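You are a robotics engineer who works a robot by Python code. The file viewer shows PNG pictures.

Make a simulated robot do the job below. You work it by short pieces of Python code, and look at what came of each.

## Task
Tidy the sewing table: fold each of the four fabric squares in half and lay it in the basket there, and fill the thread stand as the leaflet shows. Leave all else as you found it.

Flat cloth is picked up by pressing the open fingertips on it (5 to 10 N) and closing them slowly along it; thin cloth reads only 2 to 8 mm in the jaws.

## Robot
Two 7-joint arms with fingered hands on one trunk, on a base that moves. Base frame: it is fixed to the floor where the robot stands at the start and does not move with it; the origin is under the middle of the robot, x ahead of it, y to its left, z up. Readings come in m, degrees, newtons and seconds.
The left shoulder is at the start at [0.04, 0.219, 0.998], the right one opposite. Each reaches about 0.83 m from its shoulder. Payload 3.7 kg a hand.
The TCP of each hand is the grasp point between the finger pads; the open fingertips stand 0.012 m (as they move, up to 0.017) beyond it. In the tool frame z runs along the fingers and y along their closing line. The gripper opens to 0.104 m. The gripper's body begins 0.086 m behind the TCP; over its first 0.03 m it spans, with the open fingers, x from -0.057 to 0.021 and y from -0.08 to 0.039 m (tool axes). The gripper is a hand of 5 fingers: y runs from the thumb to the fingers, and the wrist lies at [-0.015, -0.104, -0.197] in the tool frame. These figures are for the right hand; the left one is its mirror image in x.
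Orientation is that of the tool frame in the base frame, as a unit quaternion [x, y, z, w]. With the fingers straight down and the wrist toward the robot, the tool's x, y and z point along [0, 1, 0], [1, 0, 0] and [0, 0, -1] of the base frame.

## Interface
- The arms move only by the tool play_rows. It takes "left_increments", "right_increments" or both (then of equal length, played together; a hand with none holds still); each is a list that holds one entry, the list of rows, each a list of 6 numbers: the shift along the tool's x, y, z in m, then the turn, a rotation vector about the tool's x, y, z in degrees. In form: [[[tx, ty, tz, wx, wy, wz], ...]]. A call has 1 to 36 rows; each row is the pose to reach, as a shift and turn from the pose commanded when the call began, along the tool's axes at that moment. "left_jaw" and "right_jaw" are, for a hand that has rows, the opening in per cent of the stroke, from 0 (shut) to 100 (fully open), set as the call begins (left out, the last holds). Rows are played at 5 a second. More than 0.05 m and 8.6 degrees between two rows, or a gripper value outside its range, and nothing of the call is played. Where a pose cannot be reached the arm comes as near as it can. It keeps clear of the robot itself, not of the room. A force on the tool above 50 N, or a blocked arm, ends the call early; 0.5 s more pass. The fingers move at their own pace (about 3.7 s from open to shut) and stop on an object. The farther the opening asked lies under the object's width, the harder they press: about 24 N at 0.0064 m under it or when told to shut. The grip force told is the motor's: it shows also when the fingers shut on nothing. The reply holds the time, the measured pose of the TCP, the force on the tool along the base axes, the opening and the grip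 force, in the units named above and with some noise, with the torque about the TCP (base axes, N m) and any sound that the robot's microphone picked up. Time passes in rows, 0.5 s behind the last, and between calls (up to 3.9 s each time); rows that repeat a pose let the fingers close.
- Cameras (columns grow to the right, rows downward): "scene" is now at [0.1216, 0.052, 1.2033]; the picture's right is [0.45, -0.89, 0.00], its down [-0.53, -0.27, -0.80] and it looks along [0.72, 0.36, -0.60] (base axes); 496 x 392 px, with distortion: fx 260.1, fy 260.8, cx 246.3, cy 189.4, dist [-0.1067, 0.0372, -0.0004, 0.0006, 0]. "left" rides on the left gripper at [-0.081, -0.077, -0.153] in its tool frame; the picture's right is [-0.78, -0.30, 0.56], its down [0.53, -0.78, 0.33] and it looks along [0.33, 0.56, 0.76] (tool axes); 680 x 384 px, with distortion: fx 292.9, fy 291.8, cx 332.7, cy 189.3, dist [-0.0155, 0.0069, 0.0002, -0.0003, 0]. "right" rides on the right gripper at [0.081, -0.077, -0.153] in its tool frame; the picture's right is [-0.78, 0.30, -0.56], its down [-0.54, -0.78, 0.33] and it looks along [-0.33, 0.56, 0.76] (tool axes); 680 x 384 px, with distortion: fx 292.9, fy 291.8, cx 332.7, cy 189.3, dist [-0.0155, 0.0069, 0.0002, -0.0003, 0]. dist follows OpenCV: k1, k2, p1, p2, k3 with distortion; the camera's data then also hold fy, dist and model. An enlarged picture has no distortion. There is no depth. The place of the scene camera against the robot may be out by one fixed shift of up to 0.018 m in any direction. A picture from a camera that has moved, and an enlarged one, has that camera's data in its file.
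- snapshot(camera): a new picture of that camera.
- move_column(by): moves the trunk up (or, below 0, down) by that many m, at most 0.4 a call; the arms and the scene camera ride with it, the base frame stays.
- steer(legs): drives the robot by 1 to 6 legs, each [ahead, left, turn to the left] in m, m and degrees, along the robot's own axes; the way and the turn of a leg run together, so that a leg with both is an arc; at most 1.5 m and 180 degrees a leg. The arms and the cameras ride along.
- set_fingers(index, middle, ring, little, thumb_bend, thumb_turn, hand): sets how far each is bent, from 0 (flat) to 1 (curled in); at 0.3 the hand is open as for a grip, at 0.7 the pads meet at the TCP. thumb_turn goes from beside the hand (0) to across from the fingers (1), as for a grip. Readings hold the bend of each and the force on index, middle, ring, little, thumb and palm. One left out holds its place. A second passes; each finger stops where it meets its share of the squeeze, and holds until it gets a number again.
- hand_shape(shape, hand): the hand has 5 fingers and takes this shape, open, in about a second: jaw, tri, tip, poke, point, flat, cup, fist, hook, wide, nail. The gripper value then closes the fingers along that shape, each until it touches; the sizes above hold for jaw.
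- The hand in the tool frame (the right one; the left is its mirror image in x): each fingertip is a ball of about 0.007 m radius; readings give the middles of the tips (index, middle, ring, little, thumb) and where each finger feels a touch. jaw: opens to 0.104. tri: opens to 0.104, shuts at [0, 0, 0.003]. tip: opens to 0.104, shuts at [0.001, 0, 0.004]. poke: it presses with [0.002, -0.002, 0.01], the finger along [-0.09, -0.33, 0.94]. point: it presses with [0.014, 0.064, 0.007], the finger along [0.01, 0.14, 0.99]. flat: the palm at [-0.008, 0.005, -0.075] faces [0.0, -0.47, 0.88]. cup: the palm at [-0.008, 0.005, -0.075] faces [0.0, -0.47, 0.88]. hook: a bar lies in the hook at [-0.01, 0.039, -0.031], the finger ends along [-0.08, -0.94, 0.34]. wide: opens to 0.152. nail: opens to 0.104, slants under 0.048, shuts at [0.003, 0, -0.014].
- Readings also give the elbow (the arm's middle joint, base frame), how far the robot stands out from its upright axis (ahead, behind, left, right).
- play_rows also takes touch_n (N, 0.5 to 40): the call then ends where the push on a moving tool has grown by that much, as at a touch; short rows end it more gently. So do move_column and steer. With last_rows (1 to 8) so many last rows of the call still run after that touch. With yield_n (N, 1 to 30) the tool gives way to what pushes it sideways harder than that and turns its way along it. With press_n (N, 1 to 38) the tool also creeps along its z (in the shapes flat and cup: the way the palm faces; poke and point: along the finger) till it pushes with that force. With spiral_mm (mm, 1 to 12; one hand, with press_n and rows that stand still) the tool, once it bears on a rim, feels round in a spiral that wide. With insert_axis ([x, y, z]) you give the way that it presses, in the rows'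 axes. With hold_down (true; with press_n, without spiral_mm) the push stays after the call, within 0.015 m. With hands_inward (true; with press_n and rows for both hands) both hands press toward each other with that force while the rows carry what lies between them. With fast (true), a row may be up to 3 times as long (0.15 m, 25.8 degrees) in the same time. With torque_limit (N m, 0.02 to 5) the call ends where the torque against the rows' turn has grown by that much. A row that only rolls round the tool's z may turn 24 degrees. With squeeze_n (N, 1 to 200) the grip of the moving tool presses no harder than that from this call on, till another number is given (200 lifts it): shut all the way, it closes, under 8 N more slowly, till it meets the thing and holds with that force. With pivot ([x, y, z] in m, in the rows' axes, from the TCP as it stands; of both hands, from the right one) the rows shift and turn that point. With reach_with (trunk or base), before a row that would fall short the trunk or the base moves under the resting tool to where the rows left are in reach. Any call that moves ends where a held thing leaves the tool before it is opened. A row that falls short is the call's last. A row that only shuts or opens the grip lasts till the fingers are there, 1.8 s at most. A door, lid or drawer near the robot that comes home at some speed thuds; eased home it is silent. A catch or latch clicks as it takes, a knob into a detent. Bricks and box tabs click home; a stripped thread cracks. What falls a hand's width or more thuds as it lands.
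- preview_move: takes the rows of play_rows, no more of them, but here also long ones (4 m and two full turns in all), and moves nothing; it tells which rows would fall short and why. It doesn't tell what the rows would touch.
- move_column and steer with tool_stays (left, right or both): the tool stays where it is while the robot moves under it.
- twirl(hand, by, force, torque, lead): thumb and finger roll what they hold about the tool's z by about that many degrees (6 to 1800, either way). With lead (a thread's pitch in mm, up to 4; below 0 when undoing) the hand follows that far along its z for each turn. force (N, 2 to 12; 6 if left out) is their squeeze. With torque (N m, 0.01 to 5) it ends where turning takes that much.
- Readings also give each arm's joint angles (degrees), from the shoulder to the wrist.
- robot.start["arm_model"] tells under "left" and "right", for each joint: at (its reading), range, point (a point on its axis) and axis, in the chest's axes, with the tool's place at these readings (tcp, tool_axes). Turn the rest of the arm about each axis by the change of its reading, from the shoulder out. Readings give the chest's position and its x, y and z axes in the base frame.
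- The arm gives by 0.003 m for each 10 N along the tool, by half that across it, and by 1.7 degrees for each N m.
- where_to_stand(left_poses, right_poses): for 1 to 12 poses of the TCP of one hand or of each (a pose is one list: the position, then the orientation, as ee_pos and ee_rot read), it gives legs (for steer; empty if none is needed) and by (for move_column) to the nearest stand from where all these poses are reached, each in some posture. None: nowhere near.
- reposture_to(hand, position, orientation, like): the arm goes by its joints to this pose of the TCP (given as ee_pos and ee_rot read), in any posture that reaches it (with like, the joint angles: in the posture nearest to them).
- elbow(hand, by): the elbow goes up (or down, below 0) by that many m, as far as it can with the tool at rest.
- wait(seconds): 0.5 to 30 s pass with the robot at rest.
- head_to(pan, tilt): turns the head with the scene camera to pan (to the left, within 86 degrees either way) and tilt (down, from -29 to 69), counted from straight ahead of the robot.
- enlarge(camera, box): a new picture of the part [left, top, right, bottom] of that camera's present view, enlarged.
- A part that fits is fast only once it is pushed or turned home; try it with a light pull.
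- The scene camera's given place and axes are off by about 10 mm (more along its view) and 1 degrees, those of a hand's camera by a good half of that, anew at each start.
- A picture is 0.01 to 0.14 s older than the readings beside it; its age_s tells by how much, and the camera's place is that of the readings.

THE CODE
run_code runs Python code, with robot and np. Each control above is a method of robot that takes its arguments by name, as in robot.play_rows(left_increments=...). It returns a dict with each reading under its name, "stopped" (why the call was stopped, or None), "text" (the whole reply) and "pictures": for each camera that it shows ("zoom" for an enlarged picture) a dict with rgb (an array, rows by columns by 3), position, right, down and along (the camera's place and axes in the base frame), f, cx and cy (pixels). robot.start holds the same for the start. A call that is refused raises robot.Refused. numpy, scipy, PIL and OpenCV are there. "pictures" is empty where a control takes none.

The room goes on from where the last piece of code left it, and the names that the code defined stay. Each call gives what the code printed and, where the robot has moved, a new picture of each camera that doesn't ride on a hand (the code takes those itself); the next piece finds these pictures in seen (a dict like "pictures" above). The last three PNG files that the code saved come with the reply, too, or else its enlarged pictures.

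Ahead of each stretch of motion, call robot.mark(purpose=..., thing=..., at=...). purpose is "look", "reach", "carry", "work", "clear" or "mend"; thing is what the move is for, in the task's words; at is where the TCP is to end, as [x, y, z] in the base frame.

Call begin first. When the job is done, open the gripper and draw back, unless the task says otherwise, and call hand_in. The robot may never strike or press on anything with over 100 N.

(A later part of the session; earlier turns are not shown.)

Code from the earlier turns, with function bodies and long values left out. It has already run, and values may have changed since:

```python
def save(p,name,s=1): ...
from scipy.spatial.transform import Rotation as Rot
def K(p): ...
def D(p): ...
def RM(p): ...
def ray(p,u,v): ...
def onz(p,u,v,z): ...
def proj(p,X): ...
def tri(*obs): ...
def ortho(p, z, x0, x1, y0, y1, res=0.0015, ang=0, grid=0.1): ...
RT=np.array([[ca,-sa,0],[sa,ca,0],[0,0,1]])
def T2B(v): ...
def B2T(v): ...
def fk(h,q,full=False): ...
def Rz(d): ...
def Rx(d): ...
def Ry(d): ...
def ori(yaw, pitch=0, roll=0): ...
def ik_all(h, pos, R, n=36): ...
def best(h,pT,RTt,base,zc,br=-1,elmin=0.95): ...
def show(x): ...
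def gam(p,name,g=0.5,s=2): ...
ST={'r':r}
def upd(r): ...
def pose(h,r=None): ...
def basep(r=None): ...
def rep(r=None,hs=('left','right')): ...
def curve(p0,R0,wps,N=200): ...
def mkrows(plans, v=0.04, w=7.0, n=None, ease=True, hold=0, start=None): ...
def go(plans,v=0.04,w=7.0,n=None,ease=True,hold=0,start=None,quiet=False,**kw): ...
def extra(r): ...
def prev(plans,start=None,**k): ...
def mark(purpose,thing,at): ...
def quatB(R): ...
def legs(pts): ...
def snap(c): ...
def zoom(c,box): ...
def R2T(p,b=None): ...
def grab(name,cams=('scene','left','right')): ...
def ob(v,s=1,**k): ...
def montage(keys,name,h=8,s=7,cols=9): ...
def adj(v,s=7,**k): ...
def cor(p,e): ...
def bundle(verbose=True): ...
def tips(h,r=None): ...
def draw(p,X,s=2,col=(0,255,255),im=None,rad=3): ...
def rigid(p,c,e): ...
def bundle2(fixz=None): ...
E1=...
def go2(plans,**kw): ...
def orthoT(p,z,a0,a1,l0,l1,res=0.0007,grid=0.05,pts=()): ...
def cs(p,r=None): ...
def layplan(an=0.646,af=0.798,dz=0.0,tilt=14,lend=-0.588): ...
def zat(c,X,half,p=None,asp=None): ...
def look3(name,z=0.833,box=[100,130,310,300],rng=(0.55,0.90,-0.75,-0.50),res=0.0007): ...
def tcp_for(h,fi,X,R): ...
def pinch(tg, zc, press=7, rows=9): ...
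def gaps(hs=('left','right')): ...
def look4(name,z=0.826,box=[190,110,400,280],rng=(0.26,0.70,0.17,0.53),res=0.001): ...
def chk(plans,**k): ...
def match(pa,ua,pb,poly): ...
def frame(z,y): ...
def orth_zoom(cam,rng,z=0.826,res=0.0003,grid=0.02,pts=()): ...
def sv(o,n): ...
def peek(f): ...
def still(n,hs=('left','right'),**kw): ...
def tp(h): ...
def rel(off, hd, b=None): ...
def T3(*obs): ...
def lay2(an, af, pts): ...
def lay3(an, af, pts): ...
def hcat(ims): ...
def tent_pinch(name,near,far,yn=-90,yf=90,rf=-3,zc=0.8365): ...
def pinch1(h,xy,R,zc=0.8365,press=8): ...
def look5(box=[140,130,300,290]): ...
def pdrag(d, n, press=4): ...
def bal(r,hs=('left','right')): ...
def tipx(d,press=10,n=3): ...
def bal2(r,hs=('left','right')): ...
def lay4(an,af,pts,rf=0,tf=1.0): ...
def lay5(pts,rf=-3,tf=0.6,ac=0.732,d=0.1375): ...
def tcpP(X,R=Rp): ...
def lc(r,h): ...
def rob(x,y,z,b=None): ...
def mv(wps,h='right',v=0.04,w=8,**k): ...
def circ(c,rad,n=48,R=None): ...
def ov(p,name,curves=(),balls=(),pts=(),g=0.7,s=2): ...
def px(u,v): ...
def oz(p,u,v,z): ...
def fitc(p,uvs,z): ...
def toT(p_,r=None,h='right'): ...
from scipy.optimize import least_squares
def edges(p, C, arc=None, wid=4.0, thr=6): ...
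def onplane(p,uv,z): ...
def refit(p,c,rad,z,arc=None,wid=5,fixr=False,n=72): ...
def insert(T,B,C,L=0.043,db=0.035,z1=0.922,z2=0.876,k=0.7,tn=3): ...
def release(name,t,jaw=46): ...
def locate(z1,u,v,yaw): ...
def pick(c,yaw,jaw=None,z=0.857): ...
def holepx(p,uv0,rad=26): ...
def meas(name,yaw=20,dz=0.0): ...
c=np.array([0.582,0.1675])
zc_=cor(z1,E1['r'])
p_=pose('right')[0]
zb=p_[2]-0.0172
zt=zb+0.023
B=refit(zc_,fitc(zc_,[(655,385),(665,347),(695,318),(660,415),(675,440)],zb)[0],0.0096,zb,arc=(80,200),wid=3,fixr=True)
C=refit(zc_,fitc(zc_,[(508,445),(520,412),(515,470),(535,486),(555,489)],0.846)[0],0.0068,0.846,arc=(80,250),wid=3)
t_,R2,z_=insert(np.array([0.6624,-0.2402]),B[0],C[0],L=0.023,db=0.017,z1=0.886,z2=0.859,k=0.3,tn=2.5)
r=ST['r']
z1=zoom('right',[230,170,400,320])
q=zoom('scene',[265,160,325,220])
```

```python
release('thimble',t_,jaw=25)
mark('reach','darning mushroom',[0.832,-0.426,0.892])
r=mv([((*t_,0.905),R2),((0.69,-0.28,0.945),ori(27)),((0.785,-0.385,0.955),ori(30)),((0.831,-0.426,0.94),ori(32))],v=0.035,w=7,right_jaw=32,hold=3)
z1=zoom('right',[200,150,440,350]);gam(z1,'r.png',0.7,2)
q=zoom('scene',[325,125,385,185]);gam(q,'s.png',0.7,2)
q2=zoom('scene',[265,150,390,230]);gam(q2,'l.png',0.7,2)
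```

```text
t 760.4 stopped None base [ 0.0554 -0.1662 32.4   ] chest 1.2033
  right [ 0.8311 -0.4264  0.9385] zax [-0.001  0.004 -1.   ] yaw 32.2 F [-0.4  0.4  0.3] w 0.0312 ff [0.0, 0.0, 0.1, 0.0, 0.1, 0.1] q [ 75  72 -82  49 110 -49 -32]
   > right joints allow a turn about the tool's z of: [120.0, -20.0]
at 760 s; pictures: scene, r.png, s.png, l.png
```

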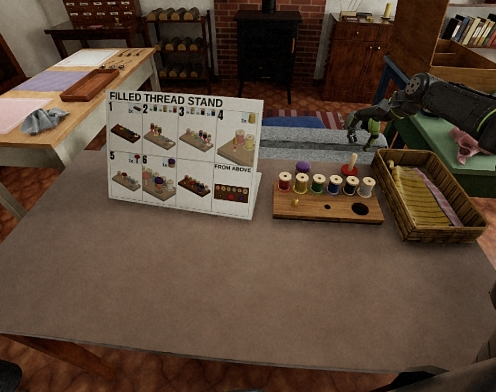

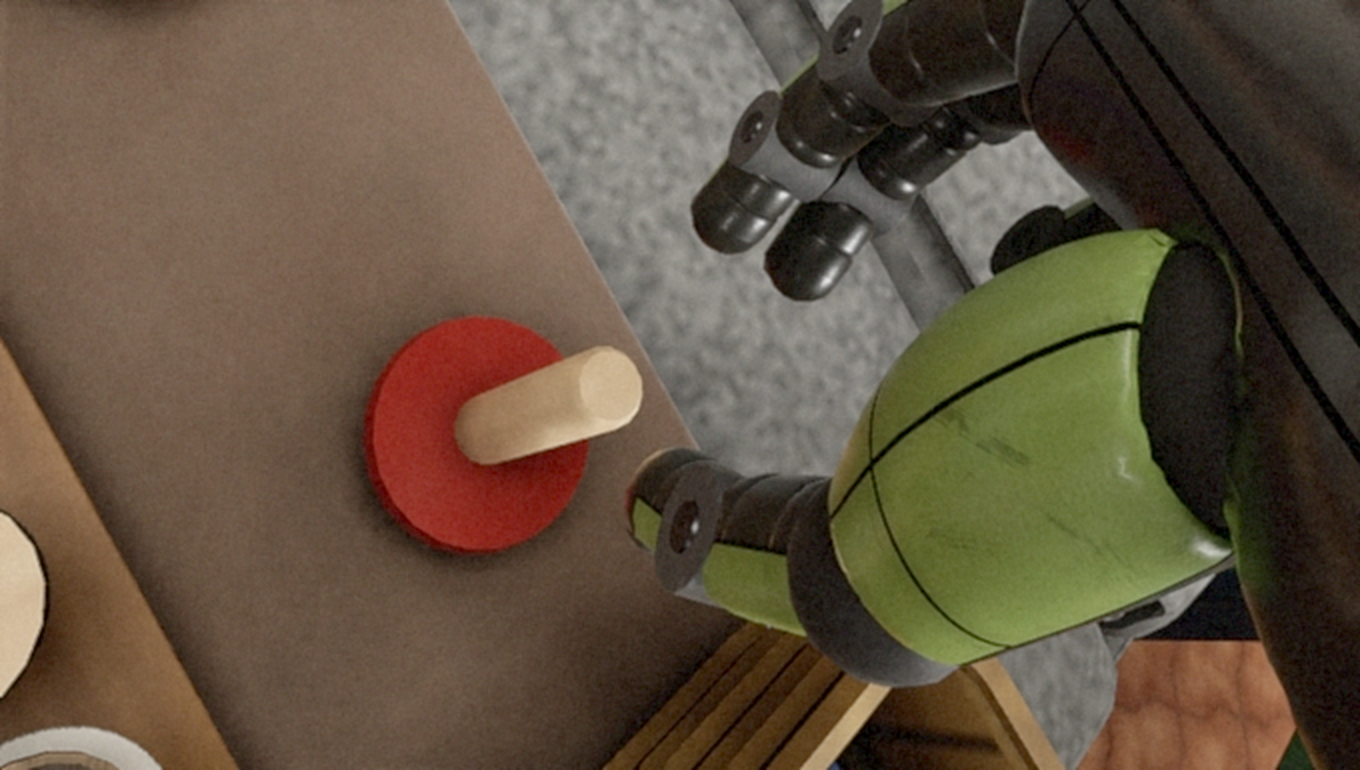

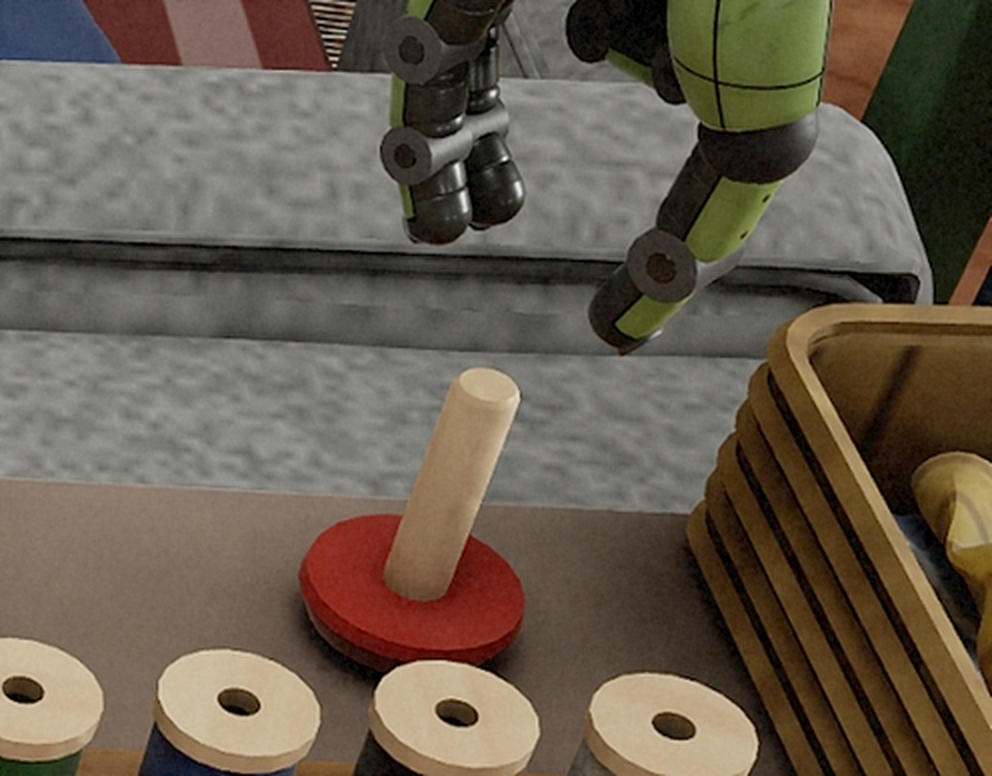

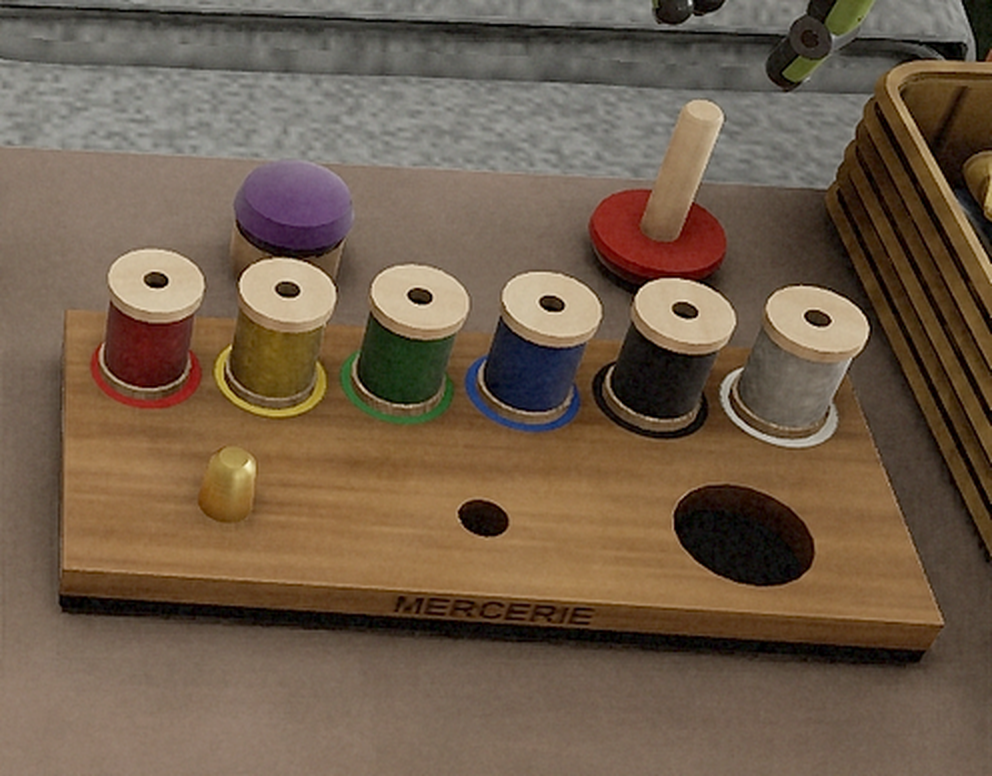

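```python
zc_=cor(z1,E1['r']);qc=cs(q)
# refine scene camera for this stand from known spool tops
def adj(p,e):
    return cor(p,np.r_[0,0,0,e[0],e[1],0])
obs=[((238,702),(0.7237,-0.3497)),((457,712),(0.7238,-0.3965)),((674,725),(0.7239,-0.4427))]
f=lambda e:np.concatenate([proj(adj(qc,e),T2B(np.array([*X,0.8885])))[0]-np.array(px(*uv)) for uv,X in obs])
s=least_squares(f,[0,0]);ES=s.x;print(ES,s.fun.round(1))
qa=adj(qc,ES)
print('stem top',T3((zc_,*px(609,386)),(qa,*px(488,385))))
for z in(0.840,0.843,0.846):
    a=refit(zc_,oz(zc_,481,434,z),0.026,z,wid=6);b_=refit(qa,oz(qa,414,583,z),0.026,z,wid=6,arc=(-100,100));print(z,a[0],a[1],len(a[2]),b_[0],b_[1],len(b_[2]))
print('stem base',fitc(zc_,[(455,430),(462,405),(462,452),(485,465)],0.843))
print(ST['r']['left_joint angles'],ST['r']['right_joint angles'])
```

```text
[ 0.0055 -0.0029] [-1.   0.4 -0.1  0.5  1.  -0.9]
stem top (array([ 0.829 , -0.4238,  0.8985]), [0.0002, 0.0002])
0.84 [ 0.8285 -0.4236] 0.026050520403155225 56 [ 0.8272 -0.4224] 0.02584817783175295 31
0.843 [ 0.8272 -0.4233] 0.025735816926085495 56 [ 0.8235 -0.4208] 0.025711563824807993 31
0.846 [ 0.8259 -0.423 ] 0.02541496928848318 56 [ 0.8199 -0.4192] 0.025545147649058644 31
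stem base (array([ 0.8279, -0.4235]), np.float64(0.0082), np.float64(0.0001))
[79.1, 115.3, -81.6, 140.0, 107.4, -51.0, -26.3] [75.0, 72.2, -82.1, 48.8, 109.5, -49.0, -31.6]
at 760 s; pictures: none, as the robot has not moved
```

```python
b=basep();zc=1.202
def hp(x,y,z,az,el,rr,rl,d=0.0555):
    # az: direction of right tool z, robot frame, 90 = to the left; el: up; rolls about the axis
    Rb=Rz(b[2]);u=Rb@np.array([np.cos(np.radians(az))*np.cos(np.radians(el)),np.sin(np.radians(az))*np.cos(np.radians(el)),np.sin(np.radians(el))])
    fw=Rb@np.array([np.sin(np.radians(az)),-np.cos(np.radians(az)),0])
    P=rob(x,y,z,b)
    yr=Rot.from_rotvec(u*np.radians(rr)).apply(fw);yl=Rot.from_rotvec(u*np.radians(rl)).apply(fw)
    return (P-u*d/2,frame(u,yr)),(P+u*d/2,frame(-u,yl))
out=[]
import itertools,time
t0=time.time()
for x,z,az,el in itertools.product((0.36,0.44),(1.0,1.08),(75,90),(-15,0,15)):
    br_=[];bl_=[]
    for ro in(-45,-20,0,20,45):
        Rr,Ll=hp(x,0,z,az,el,ro,ro)
        a=best('right',*Rr,b,zc,elmin=0.9);l=best('left',*Ll,b,zc,elmin=0.9)
        br_.append((a[0] if a else -1,ro,a));bl_.append((l[0] if l else -1,ro,l))
    a=max(br_,key=lambda t:t[0]);l=max(bl_,key=lambda t:t[0])
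    print(x,z,az,el,'R',[int(t[0]) for t in br_],a[1],show(a[2]),'L',[int(t[0]) for t in bl_],l[1],show(l[2]))
print(time.time()-t0)
```

```text
0.36 1.0 75 -15 R [15, 6, 0, -1, -1] -45 15 [-12  33 -24 129 117 -11 -45] L [32, 38, 35, 30, 28] -20 38 [  53   47 -105  101 -126  -57  -99]
0.36 1.0 75 0 R [25, 16, 9, 3, 0] -45 26 [-18  15 -15 118 138 -32 -70] L [28, 34, 27, 22, 21] -20 34 [  0  25 -17 110 121 -45 -13]
0.36 1.0 75 15 R [29, 28, 20, 13, 8] -45 30 [  13   40  -65  105 -134  -56 -141] L [36, 26, 19, 15, 15] -45 37 [  5  18 -10 107 114 -62 -31]
0.36 1.0 90 -15 R [24, 14, 8, 4, 4] -45 25 [  64   58 -109  119 -113  -39 -147] L [37, 34, 26, 20, 17] -45 38 [  47   43 -104   99 -121  -73 -134]
0.36 1.0 90 0 R [34, 23, 16, 11, 9] -45 34 [  42   53  -90  110 -128  -49 -134] L [34, 23, 16, 11, 9] -45 35 [  42   53  -90  109 -128  -50 -134]
0.36 1.0 90 15 R [37, 34, 26, 20, 17] -45 38 [  47   43 -104   99 -121  -73 -134] L [24, 14, 8, 4, 4] -45 25 [ -7  18  -8 119 106 -46 -31]
0.36 1.08 75 -15 R [3, -1, -1, -1, -1] -45  4 [ 54  64 -90 140 -69 -36 166] L [39, 29, 23, 19, 20] -45 39 [  61   47 -105  104 -125  -66 -116]
0.36 1.08 75 0 R [12, 3, -1, -1, -1] -45 13 [  -3   40  -34  131 -138  -14 -140] L [33, 23, 17, 14, 15] -45 33 [  6  17 -11 111 125 -54 -28]
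0.36 1.08 75 15 R [23, 13, 6, 0, -1] -45 24 [   7   40  -51  120 -132  -40 -143] L [27, 17, 12, 10, 13] -45 27 [ 10  11  -2 117 103 -67 -11]
0.36 1.08 90 -15 R [14, 5, 0, -1, 1] -45 14 [  95   58 -130  130  -95  -42 -152] L [30, 20, 13, 8, 7] -45 30 [  32   49  -75  114 -128  -51 -129]
0.36 1.08 90 0 R [21, 11, 5, 2, 3] -45 22 [  80   53 -125  122 -103  -59 -147] L [21, 11, 5, 2, 3] -45 22 [ -3  26 -16 122 131 -32 -42]
0.36 1.08 90 15 R [30, 20, 13, 8, 7] -45 30 [  57   49 -106  114 -113  -66 -140] L [14, 5, 0, -1, 1] -45 14 [  0  19  -6 130  94 -45  -7]
0.44 1.0 75 -15 R [27, 18, 13, 10, 11] -45 28 [  16   44  -46  116 -133   -9 -141] L [33, 36, 38, 46, 45] 20 46 [ 13  24 -20  98 108 -50  40]
0.44 1.0 75 0 R [30, 27, 20, 15, 14] -45 31 [  23   44  -62  105 -127  -36 -141] L [31, 39, 43, 38, 38] 0 43 [ 14  25 -19 101 104 -48  21]
0.44 1.0 75 15 R [33, 39, 30, 24, 20] -20 39 [  21   40  -65  105 -114  -41 -130] L [39, 42, 35, 32, 33] -20 43 [ 17  25 -19 101 103 -51   0]
0.44 1.0 90 -15 R [39, 29, 22, 19, 20] -45 40 [  69   51 -106  104 -118  -39 -131] L [41, 47, 39, 33, 31] -20 47 [  45   44  -90   97 -117  -51 -108]
0.44 1.0 90 0 R [42, 37, 30, 25, 25] -45 43 [  60   45 -104   95 -119  -57 -128] L [42, 37, 30, 25, 25] -45 43 [  60   45 -104   95 -120  -57 -127]
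0.44 1.0 90 15 R [41, 47, 39, 33, 31] -20 47 [  45   44  -90   97 -117  -50 -109] L [39, 29, 22, 19, 21] -45 40 [  8  17 -11 104 109 -47 -32]
0.44 1.08 75 -15 R [17, 9, 5, 5, 8] -45 18 [ 23  47 -43 126 -24  -6 118] L [39, 42, 39, 36, 37] -20 42 [  68   46 -105   98 -120  -51  -88]
0.44 1.08 75 0 R [26, 16, 10, 7, 8] -45 26 [  19   43  -47  118 -121  -20 -146] L [35, 39, 34, 31, 33] -20 40 [ 17  18 -11 104 107 -52   8]
0.44 1.08 75 15 R [32, 25, 18, 13, 11] -45 33 [  19   36  -52  108 -131  -39 -135] L [43, 35, 29, 28, 30] -45 43 [ 26  25 -19  99 121 -54 -24]
0.44 1.08 90 -15 R [30, 21, 16, 15, 18] -45 30 [  81   55 -108  114 -110  -33 -132] L [44, 34, 27, 23, 23] -45 45 [  52   44  -90   99 -119  -59 -124]
0.44 1.08 90 0 R [36, 26, 20, 18, 19] -45 37 [  71   50 -106  107 -111  -50 -130] L [36, 26, 20, 18, 19] -45 37 [  9  16 -12 107 123 -41 -34]
0.44 1.08 90 15 R [44, 34, 27, 23, 23] -45 45 [  52   44  -90   99 -119  -59 -124] L [30, 21, 16, 15, 18] -45 30 [ 13  10  -4 114  92 -55 -11]
1.4506828784942627
at 760 s; pictures: none, as the robot has not moved
```

```python
c=np.array([0.8288,-0.4237]);CMD={}
HR,HL=hp(0.47,0,1.03,90,0,-15,-15)
u_=HR[1][:,2]
PL={'left':[(HL[0]+u_*0.13+np.array([-0.04,-0.02,0]),Rot.from_matrix([pose('left')[1],HL[1]]).mean([0.3,0.7]).as_matrix()),(HL[0]+u_*0.06,HL[1])]}
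print(robot.preview_move(**mkrows(PL,v=0.04,w=7))['text'])
PR={'right':[(np.array([*c,0.98]),ori(32)),(np.array([0.64,-0.29,1.02]),Rot.from_matrix([ori(32),HR[1]]).mean([0.55,0.45]).as_matrix()),(np.array([0.515,-0.08,1.03]),Rot.from_matrix([ori(32),HR[1]]).mean([0.12,0.88]).as_matrix()),HR]}
print(robot.preview_move(**mkrows(PR,v=0.04,w=7))['text'])
r=mv([((*c,0.915),ori(32)),((*c,0.887),ori(32))],v=0.018,touch_n=4)
assert np.linalg.norm(pose('right')[0]-np.array([*c,0.887]))<0.003
r=still(8,('right',),right_jaw=0,squeeze_n=14);rep(r,('right',))
print(r['right_width'],r['right_finger_force'],r.get('right_touch'),r['right_fingertips'])
z1=zoom('right',[200,150,440,350]);gam(z1,'r.png',0.7,2)
q=zoom('scene',[325,125,385,185]);gam(q,'s.png',0.7,2)
```

```text
every row is in reach
left fingertips at the last pose, as now bent (base frame): [[0.124, 0.435, 1.041], [0.125, 0.439, 1.024], [0.121, 0.444, 1.008], [0.11, 0.451, 0.994], [0.12, 0.4, 1.025]]
every row is in reach
right fingertips at the last pose, as now bent (base frame): [[0.233, 0.432, 1.045], [0.233, 0.436, 1.028], [0.291, 0.405, 1.005], [0.297, 0.406, 0.994], [0.23, 0.387, 1.024]]
t 762.9 stopped None base [ 0.0554 -0.1662 32.4   ] chest 1.2033
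  right [ 0.8285 -0.4232  0.8877] zax [-0.003  0.001 -1.   ] yaw 31.9 F [-0.1  0.5  0.2] w 0.0312 ff [0.1, 0.0, 0.1, 0.1, 0.0, 0.1] q [ 67  70 -81  46 114 -43 -35]
   > right joints allow a turn about the tool's z of: [10.0, -20.0]
t 765.7 stopped None base [ 0.0554 -0.1662 32.4   ] chest 1.2033
  right [ 0.8286 -0.4233  0.8878] zax [-0.002 -0.001 -1.   ] yaw 31.9 F [-0.3  0.6  0.1] w 0.0068 ff [5.0, 7.3, 0.0, 0.0, 9.7, 0.0] q [ 67  70 -81  46 114 -43 -35]
0.0068 9.8 [[0.0051, 0.0072, 0.0036], [-0.0066, 0.0079, 0.0034], None, None, [0.0, -0.0064, 0.0025]] [[0.0091, 0.0102, 0.0038], [-0.009, 0.0107, 0.0043], [-0.0252, -0.0049, -0.0648], [-0.0363, -0.0063, -0.0699], [0.001, -0.01, 0.0034]]
at 766 s; pictures: scene, r.png, s.png
```

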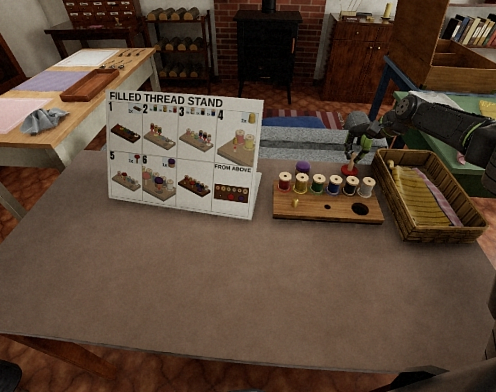

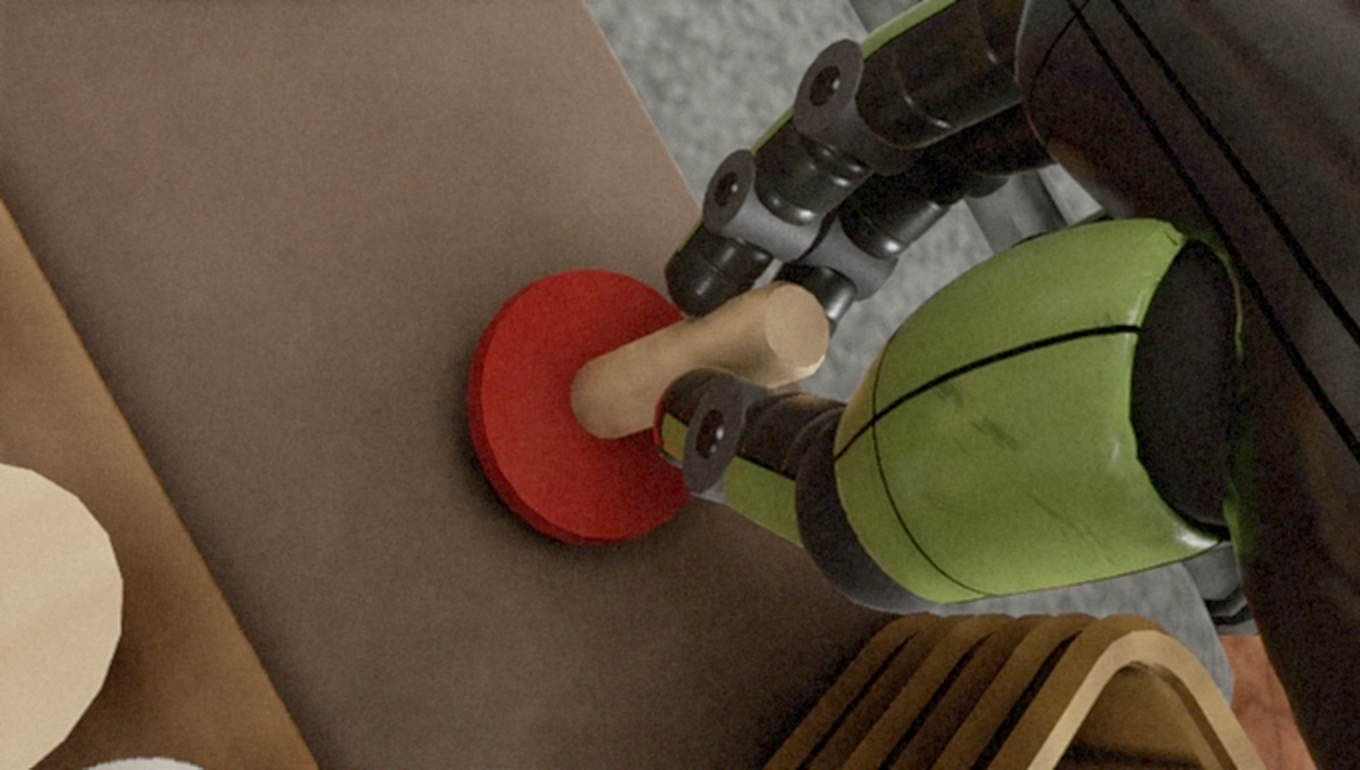

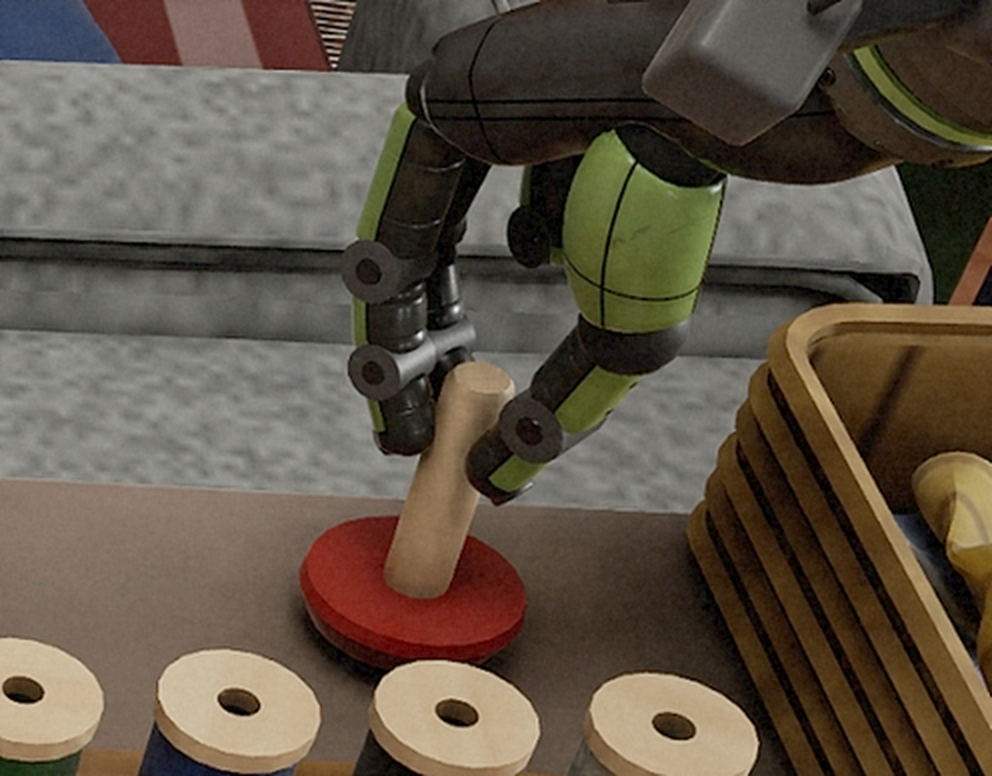

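```python
r=upd(robot.hand_shape(shape='tri',hand='left'));CMD={}
mark('carry','darning mushroom',HR[0])
pL,RL=pose('left');mix=lambda A,B,w:Rot.from_matrix([A,B]).mean([1-w,w]).as_matrix()
P={'right':[(np.array([*c,0.975]),ori(32)),(np.array([0.64,-0.29,1.02]),mix(ori(32),HR[1],0.45)),(np.array([0.515,-0.08,1.03]),mix(ori(32),HR[1],0.88)),HR],
   'left':[(pL+np.array([0.005,0,0.003]),RL),(HL[0]+u_*0.14+np.array([-0.09,-0.03,-0.005]),mix(RL,HL[1],0.5)),(HL[0]+u_*0.12+np.array([-0.02,-0.01,0]),mix(RL,HL[1],0.9)),(HL[0]+u_*0.06,HL[1])]}
chk(P,v=0.035,w=6)
r=go2(P,v=0.035,w=6,left_jaw=78,hold=3)
print(r['right_width'],r['right_finger_force'],r.get('right_touch'),r['left_fingertips'],B2T(r['left_elbow']),B2T(r['right_elbow']))
zr=zoom('right',[200,150,440,350]);gam(zr,'r.png',0.7,2)
zl=zoom('left',[230,140,470,340]);gam(zl,'l.png',0.6,2)
q=snap('scene');uv=proj(cs(q),T2B((HR[0]+HL[0])/2+u_*0.025))[0];print(uv)
q=zoom('scene',[max(0,uv[0]-55),uv[1]-45,uv[0]+55,uv[1]+45]);gam(q,'s.png',0.7,2)
```

```text
t 775.2 stopped None base [ 0.0554 -0.1662 32.4   ] chest 1.2039
  right [0.4673 0.0619 1.0302] zax [-0.535  0.845 -0.004] yaw 121.4 F [-0.4  1.1 -0.9] w 0.0052 ff [7.0, 9.1, 0.0, 0.1, 9.6, 0.0] q [  8  16 -12 107  95 -38  11]
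  left [0.404  0.1601 1.03  ] zax [ 0.539 -0.843  0.002] yaw -57.8 F [-0.5  0.6  0. ] w 0.0816 ff [0.0, 0.1, 0.1, 0.0, 0.0, 0.0] q [ 14  42 -28 106 145 -22 -20]
   > left joints allow a turn about the tool's z of: [160.0, -190.0]
   > right joints allow a turn about the tool's z of: [190.0, -170.0]
0.0052 9.7 [[0.0049, 0.0079, 0.0034], [-0.0063, 0.0079, 0.0052], None, None, [-0.0002, -0.0064, 0.0041]] [[-0.009, 0.0475, 0.004], [0.009, 0.0486, 0.0046], [0.0252, -0.0074, -0.0551], [0.0369, -0.008, -0.0621], [0.0002, -0.0488, 0.0027]] [-0.0771  0.2547  0.976 ] [ 0.302  -0.3657  0.9041]
[109.8088 216.7736]
at 775 s; pictures: scene, r.png, l.png, s.png
```

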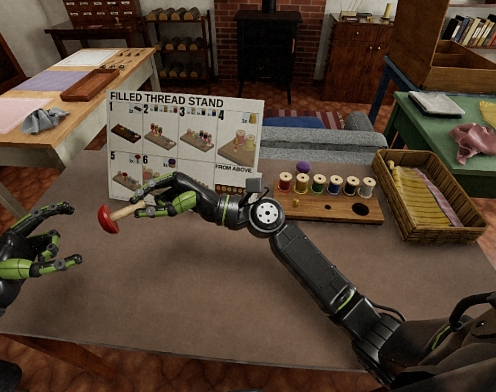

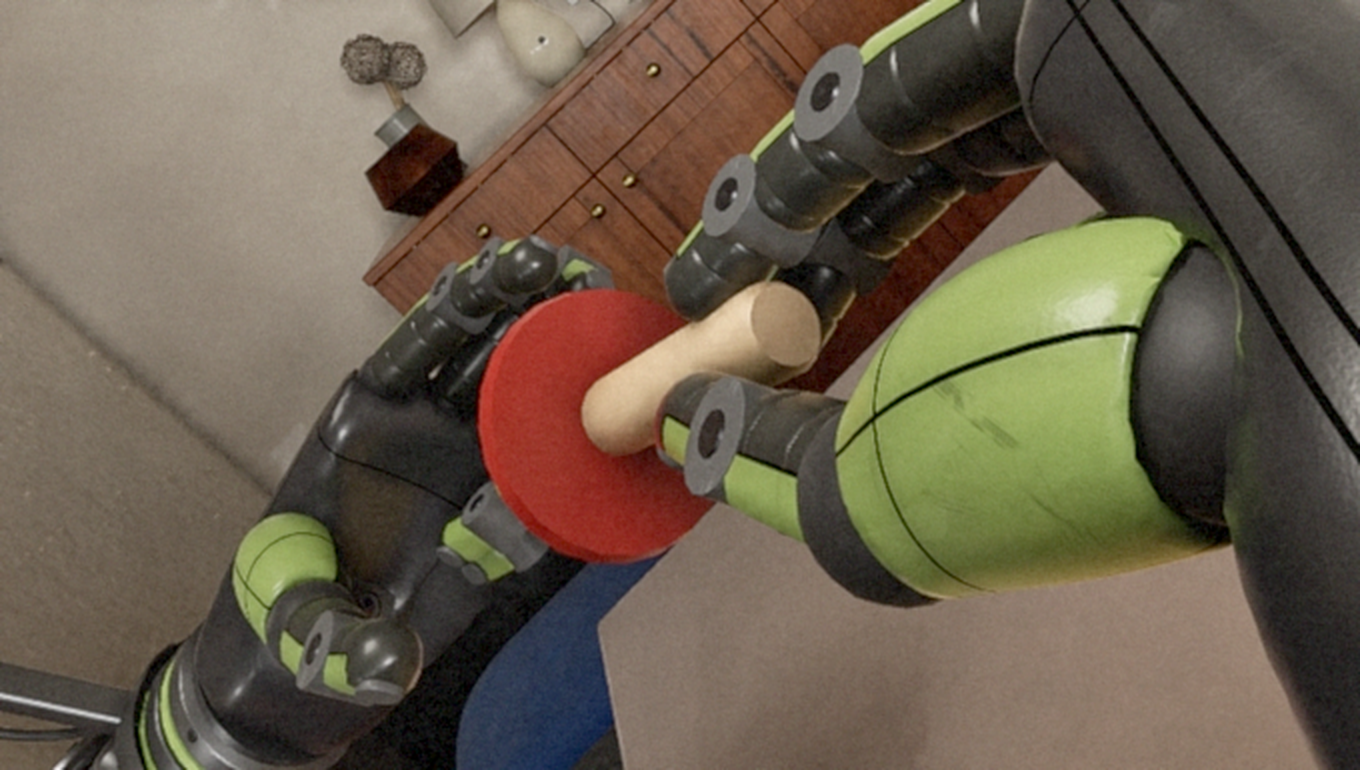

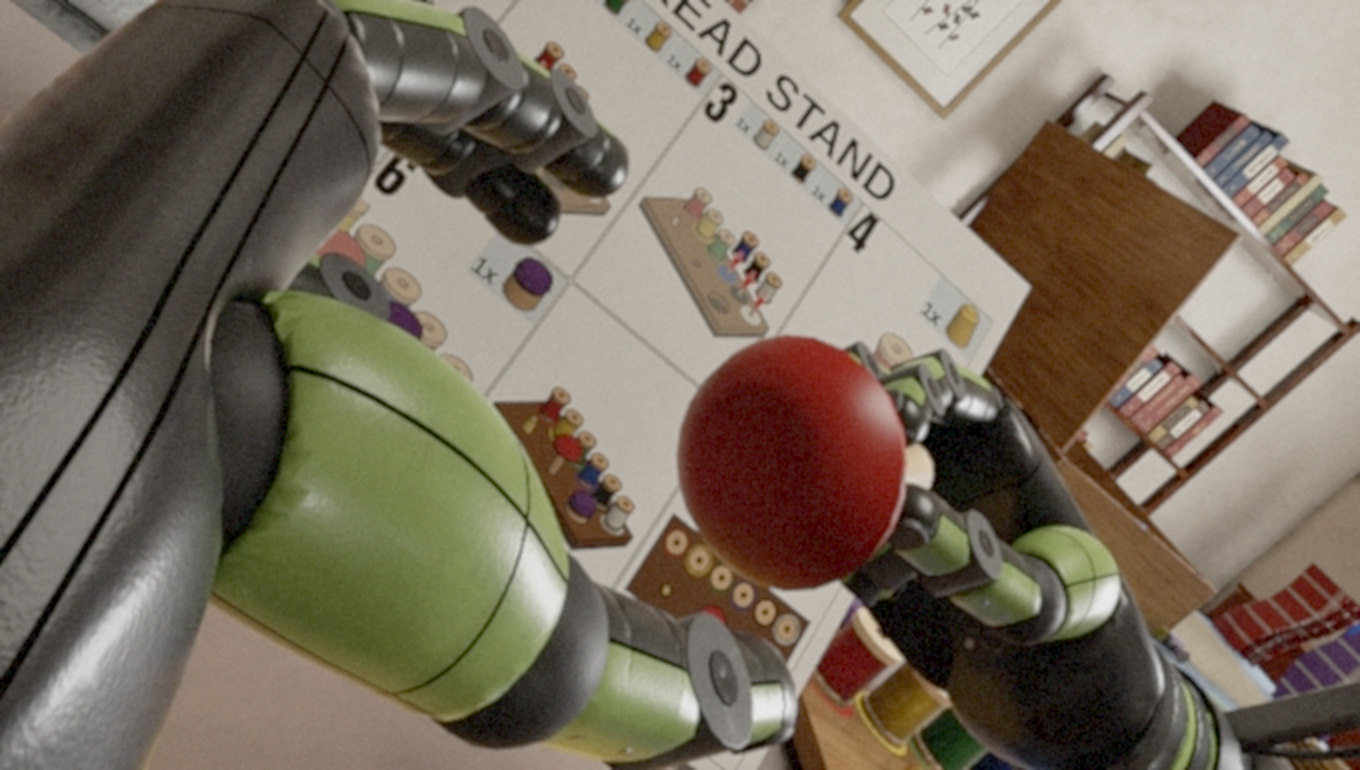

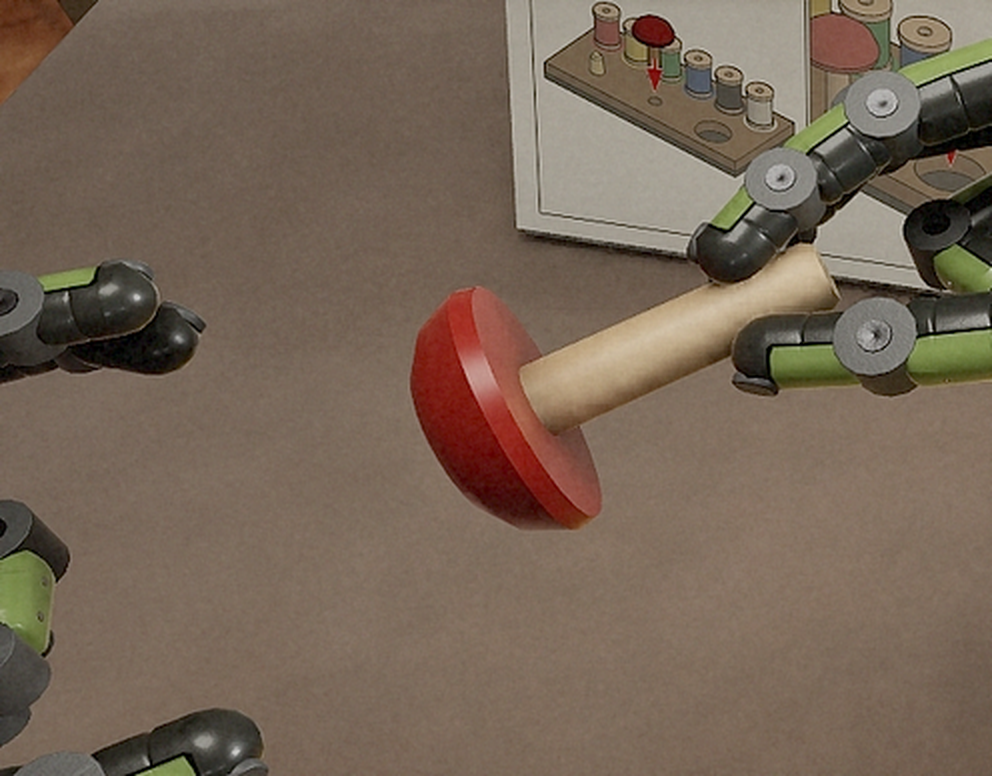

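```python
cr=cor(zr,E1['r']);cl=cor(zl,E1['l']);qc=cs(q)
tr=np.array([B2T(t) for t in tips('right')]);tl=np.array([B2T(t) for t in tips('left')])
pR,RR=pose('right');pLf,RLf=pose('left')
def basis(n):
    n=n/np.linalg.norm(n);x=np.cross([0,0,1.],n) if abs(n[2])<0.9 else np.cross([0,1.,0],n);x/=np.linalg.norm(x);return np.c_[x,np.cross(n,x),n]
def cdist(p,C,n,rad,uvs):
    uv=proj(p,circ(C,rad,241,basis(n)));out=[]
    cen=uv.mean(0)
    for w in uvs:
        w=np.array(px(*w));a_=uv[:-1];d=uv[1:]-a_;t=np.clip(((w-a_)*d).sum(1)/(d*d).sum(1),0,1);N=a_+t[:,None]*d;j=np.argmin(np.linalg.norm(N-w,axis=1))
        out.append(np.linalg.norm(N[j]-w)*np.sign(np.linalg.norm(w-cen)-np.linalg.norm(N[j]-cen)))
    return np.array(out)
def pd(p,X,uv): return proj(p,T2B(np.array(X)))[0]-np.array(px(*uv))
def shifted(p,d):
    q_=dict(p);q_['position']=np.array(p['position'])+RT@d;return q_
def res(x):
    C=x[:3];n=RR@np.array([x[3],x[4],1]);n/=np.linalg.norm(n);dl=x[5:8];qa=cor(qc,np.r_[0,0,x[10],x[8],x[9],0]);l2=shifted(cl,dl);Ls=x[11]
    o=[cdist(cr,C,n,0.026,[(600,289),(655,302),(540,307),(505,345),(490,410),(505,475),(555,535),(620,555),(680,535),(710,505)]),
       pd(cr,C-n*Ls,(786,325)),pd(cr,tl[0]+dl,(527,266)),0.5*pd(cr,tl[4]+dl,(385,655)),
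       cdist(qa,C,n,0.026,[(478,287),(473,315),(492,380),(540,465),(594,517),(601,490),(582,430),(540,352),(505,305)]),
       cdist(qa,C+n*0.0045,n,0.026,[(446,302),(462,365),(510,455),(570,527)]),
       0.5*pd(qa,C-n*Ls,(826,275)),0.7*pd(qa,tr[0],(726,252)),0.7*pd(qa,tl[0]+dl,(126,297)),0.7*pd(qa,tl[1]+dl,(166,342)),
       cdist(l2,C+n*0.0045,n,0.026,[(790,336),(860,360),(720,368),(690,410),(800,588),(730,565),(860,565)]),
       dl/0.004,x[8:10]/0.02,[x[10]/0.01,(Ls-0.06)/0.002]]
    return np.concatenate(o)
x0=np.r_[pR+RR[:,2]*0.048,0,0,0,0,0,0,0,0,0.06]
s=least_squares(res,x0,x_scale=np.r_[[1e-3]*3,0.02,0.02,[1e-3]*3,.005,.005,.005,.001],loss='soft_l1');x=s.x
print(x.round(4));print(s.fun.round(1))
Cm=x[:3];nm=RR@np.array([x[3],x[4],1]);nm/=np.linalg.norm(nm);dl=x[5:8]
print('in right tool',RR.T@(Cm-pR),'in left tool',RLf.T@(Cm-dl-pLf),RLf.T@nm)
qa=cor(qc,np.r_[0,0,x[10],x[8],x[9],0]);cv=[circ(Cm,0.026,R=basis(nm)),circ(Cm+nm*0.0045,0.026,R=basis(nm)),circ(Cm-nm*x[11],0.0078,R=basis(nm)),circ(Cm,0.0078,R=basis(nm))]
bl=[(T2B(t),0.007) for t in list(tr[[0,4]])+list(tl[[0,1,4]]+dl)]
ov(cr,'r.png',curves=cv,balls=bl);ov(shifted(cl,dl),'l.png',curves=cv,balls=bl);ov(qa,'s.png',curves=cv,balls=bl)
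```

```text
[ 0.4408  0.1013  1.0255 -0.0857 -0.0539  0.0005 -0.001  -0.0033  0.0036  0.0117 -0.0044  0.0606]
[-0.4 -0.   0.1  0.4 -0.4 -0.6  0.1  0.2 -0.5 -0.2 -1.1 -0.3  2.2 -0.7  1.5  0.9  0.3  0.5  1.9  1.1  0.2  0.6  0.9  0.3 -0.   2.2 -0.1 -1.9 -0.   0.6 -0.6
  0.5 -0.3 -2.   1.1 -0.5 -2.2 -1.   0.4 -1.1  0.6 -0.4 -0.3  0.6  0.1 -0.2 -0.8  0.2  0.6 -0.4  0.3]
in right tool [-0.004  -0.0024  0.0475] in left tool [ 0.0011 -0.0009  0.0683] [ 0.0885 -0.0502 -0.9948]
at 775 s; pictures: r.png, l.png, s.png
```

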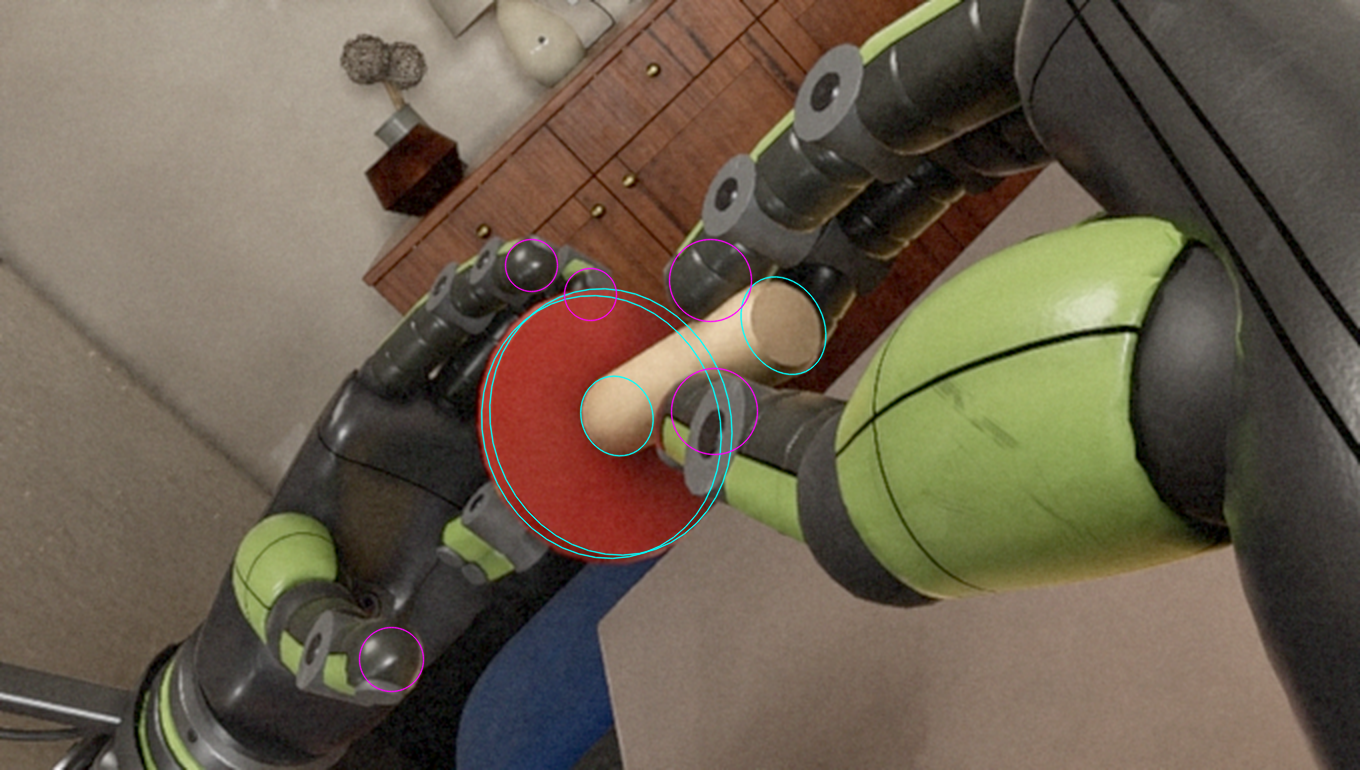

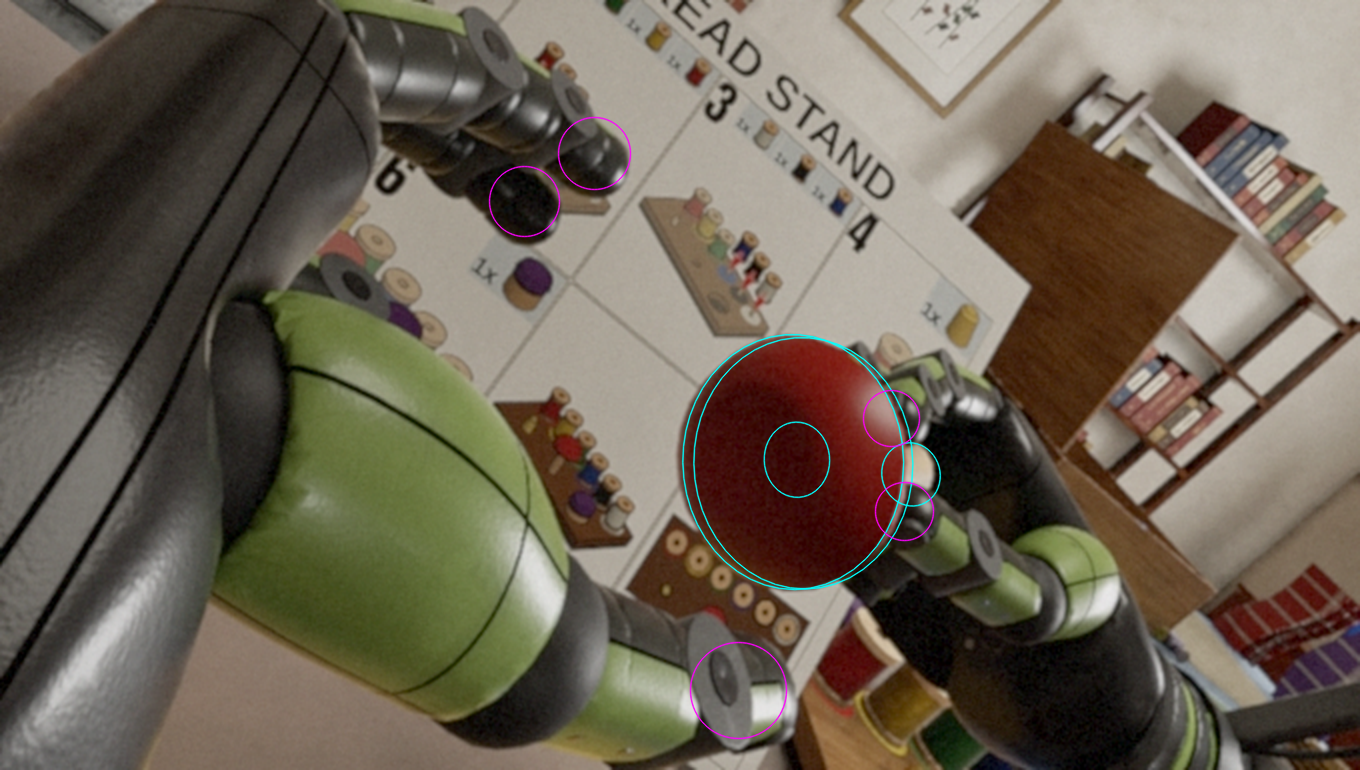

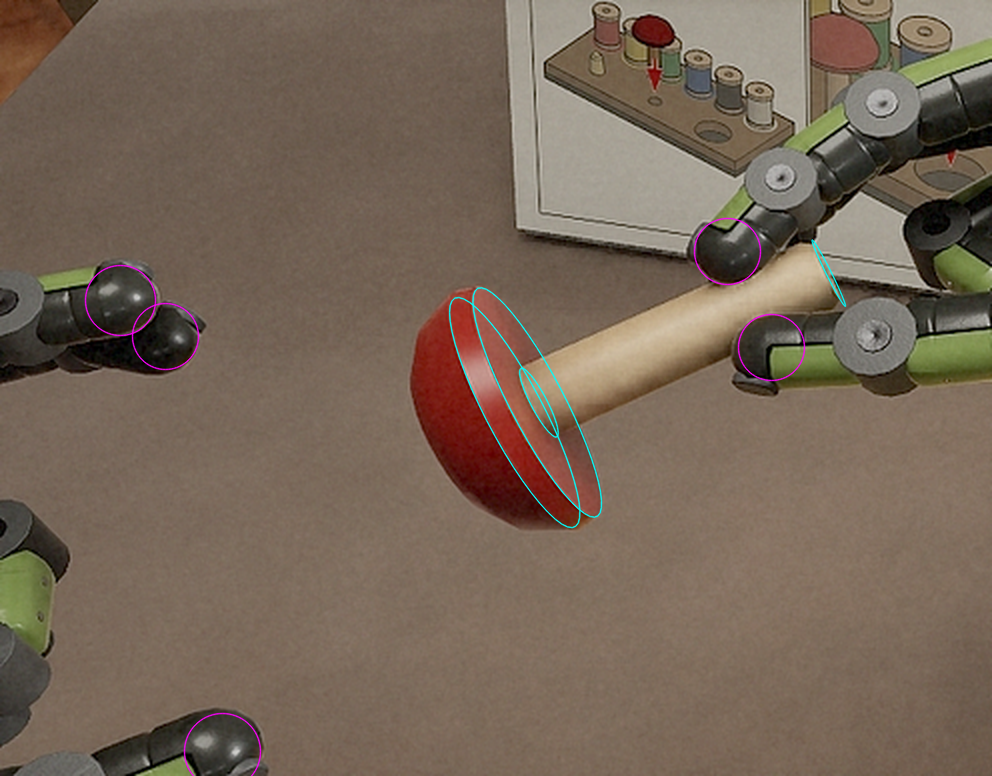

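```python
Rn=frame(-nm,RLf[:,1]);pn=(Cm-dl)-Rn@np.array([0,0.0006,0.0052])
mark('reach','darning mushroom',pn)
CMD['left']=None
r=mv([(pn+nm*0.03,Rn),(pn,Rn)],h='left',v=0.014,w=4,left_jaw=68,touch_n=3,hold=2)
print(r['left_fingertips'],r['left_width'],pn)
zr=zoom('right',[200,150,440,350]);cr=cor(zr,E1['r'])
zl=zoom('left',[230,140,470,340]);cl=cor(zl,E1['l'])
q=zoom('scene',[70,178,160,258]);qa=cor(cs(q),np.r_[0,0,x[10],x[8],x[9],0])
tl=np.array([B2T(t) for t in tips('left')]);bl=[(T2B(t),0.007) for t in list(tl[[0,1,4]]+dl)]
ov(cr,'r.png',curves=cv,balls=bl);ov(shifted(cl,dl),'l.png',curves=cv,balls=bl);ov(qa,'s.png',curves=cv,balls=bl)
```

```text
t 778.5 stopped None base [ 0.0554 -0.1662 32.4   ] chest 1.2031
  left [0.4372 0.1059 1.0282] zax [ 0.558 -0.824  0.094] yaw -75.5 F [-0.2  0.3  0.4] w 0.0716 ff [0.0, 0.1, 0.1, 0.0, 0.1, 0.0] q [ 13  30 -31 106 136 -17 -18]
   > left joints allow a turn about the tool's z of: [160.0, -200.0]
[[-0.0092, 0.0417, 0.0039], [0.0084, 0.0424, 0.0047], [0.0252, -0.0074, -0.0551], [0.0359, -0.008, -0.0619], [-0.0005, -0.0435, 0.0029]] 0.0716 [0.437  0.1062 1.0282]
at 779 s; pictures: scene, r.png, l.png, s.png
```

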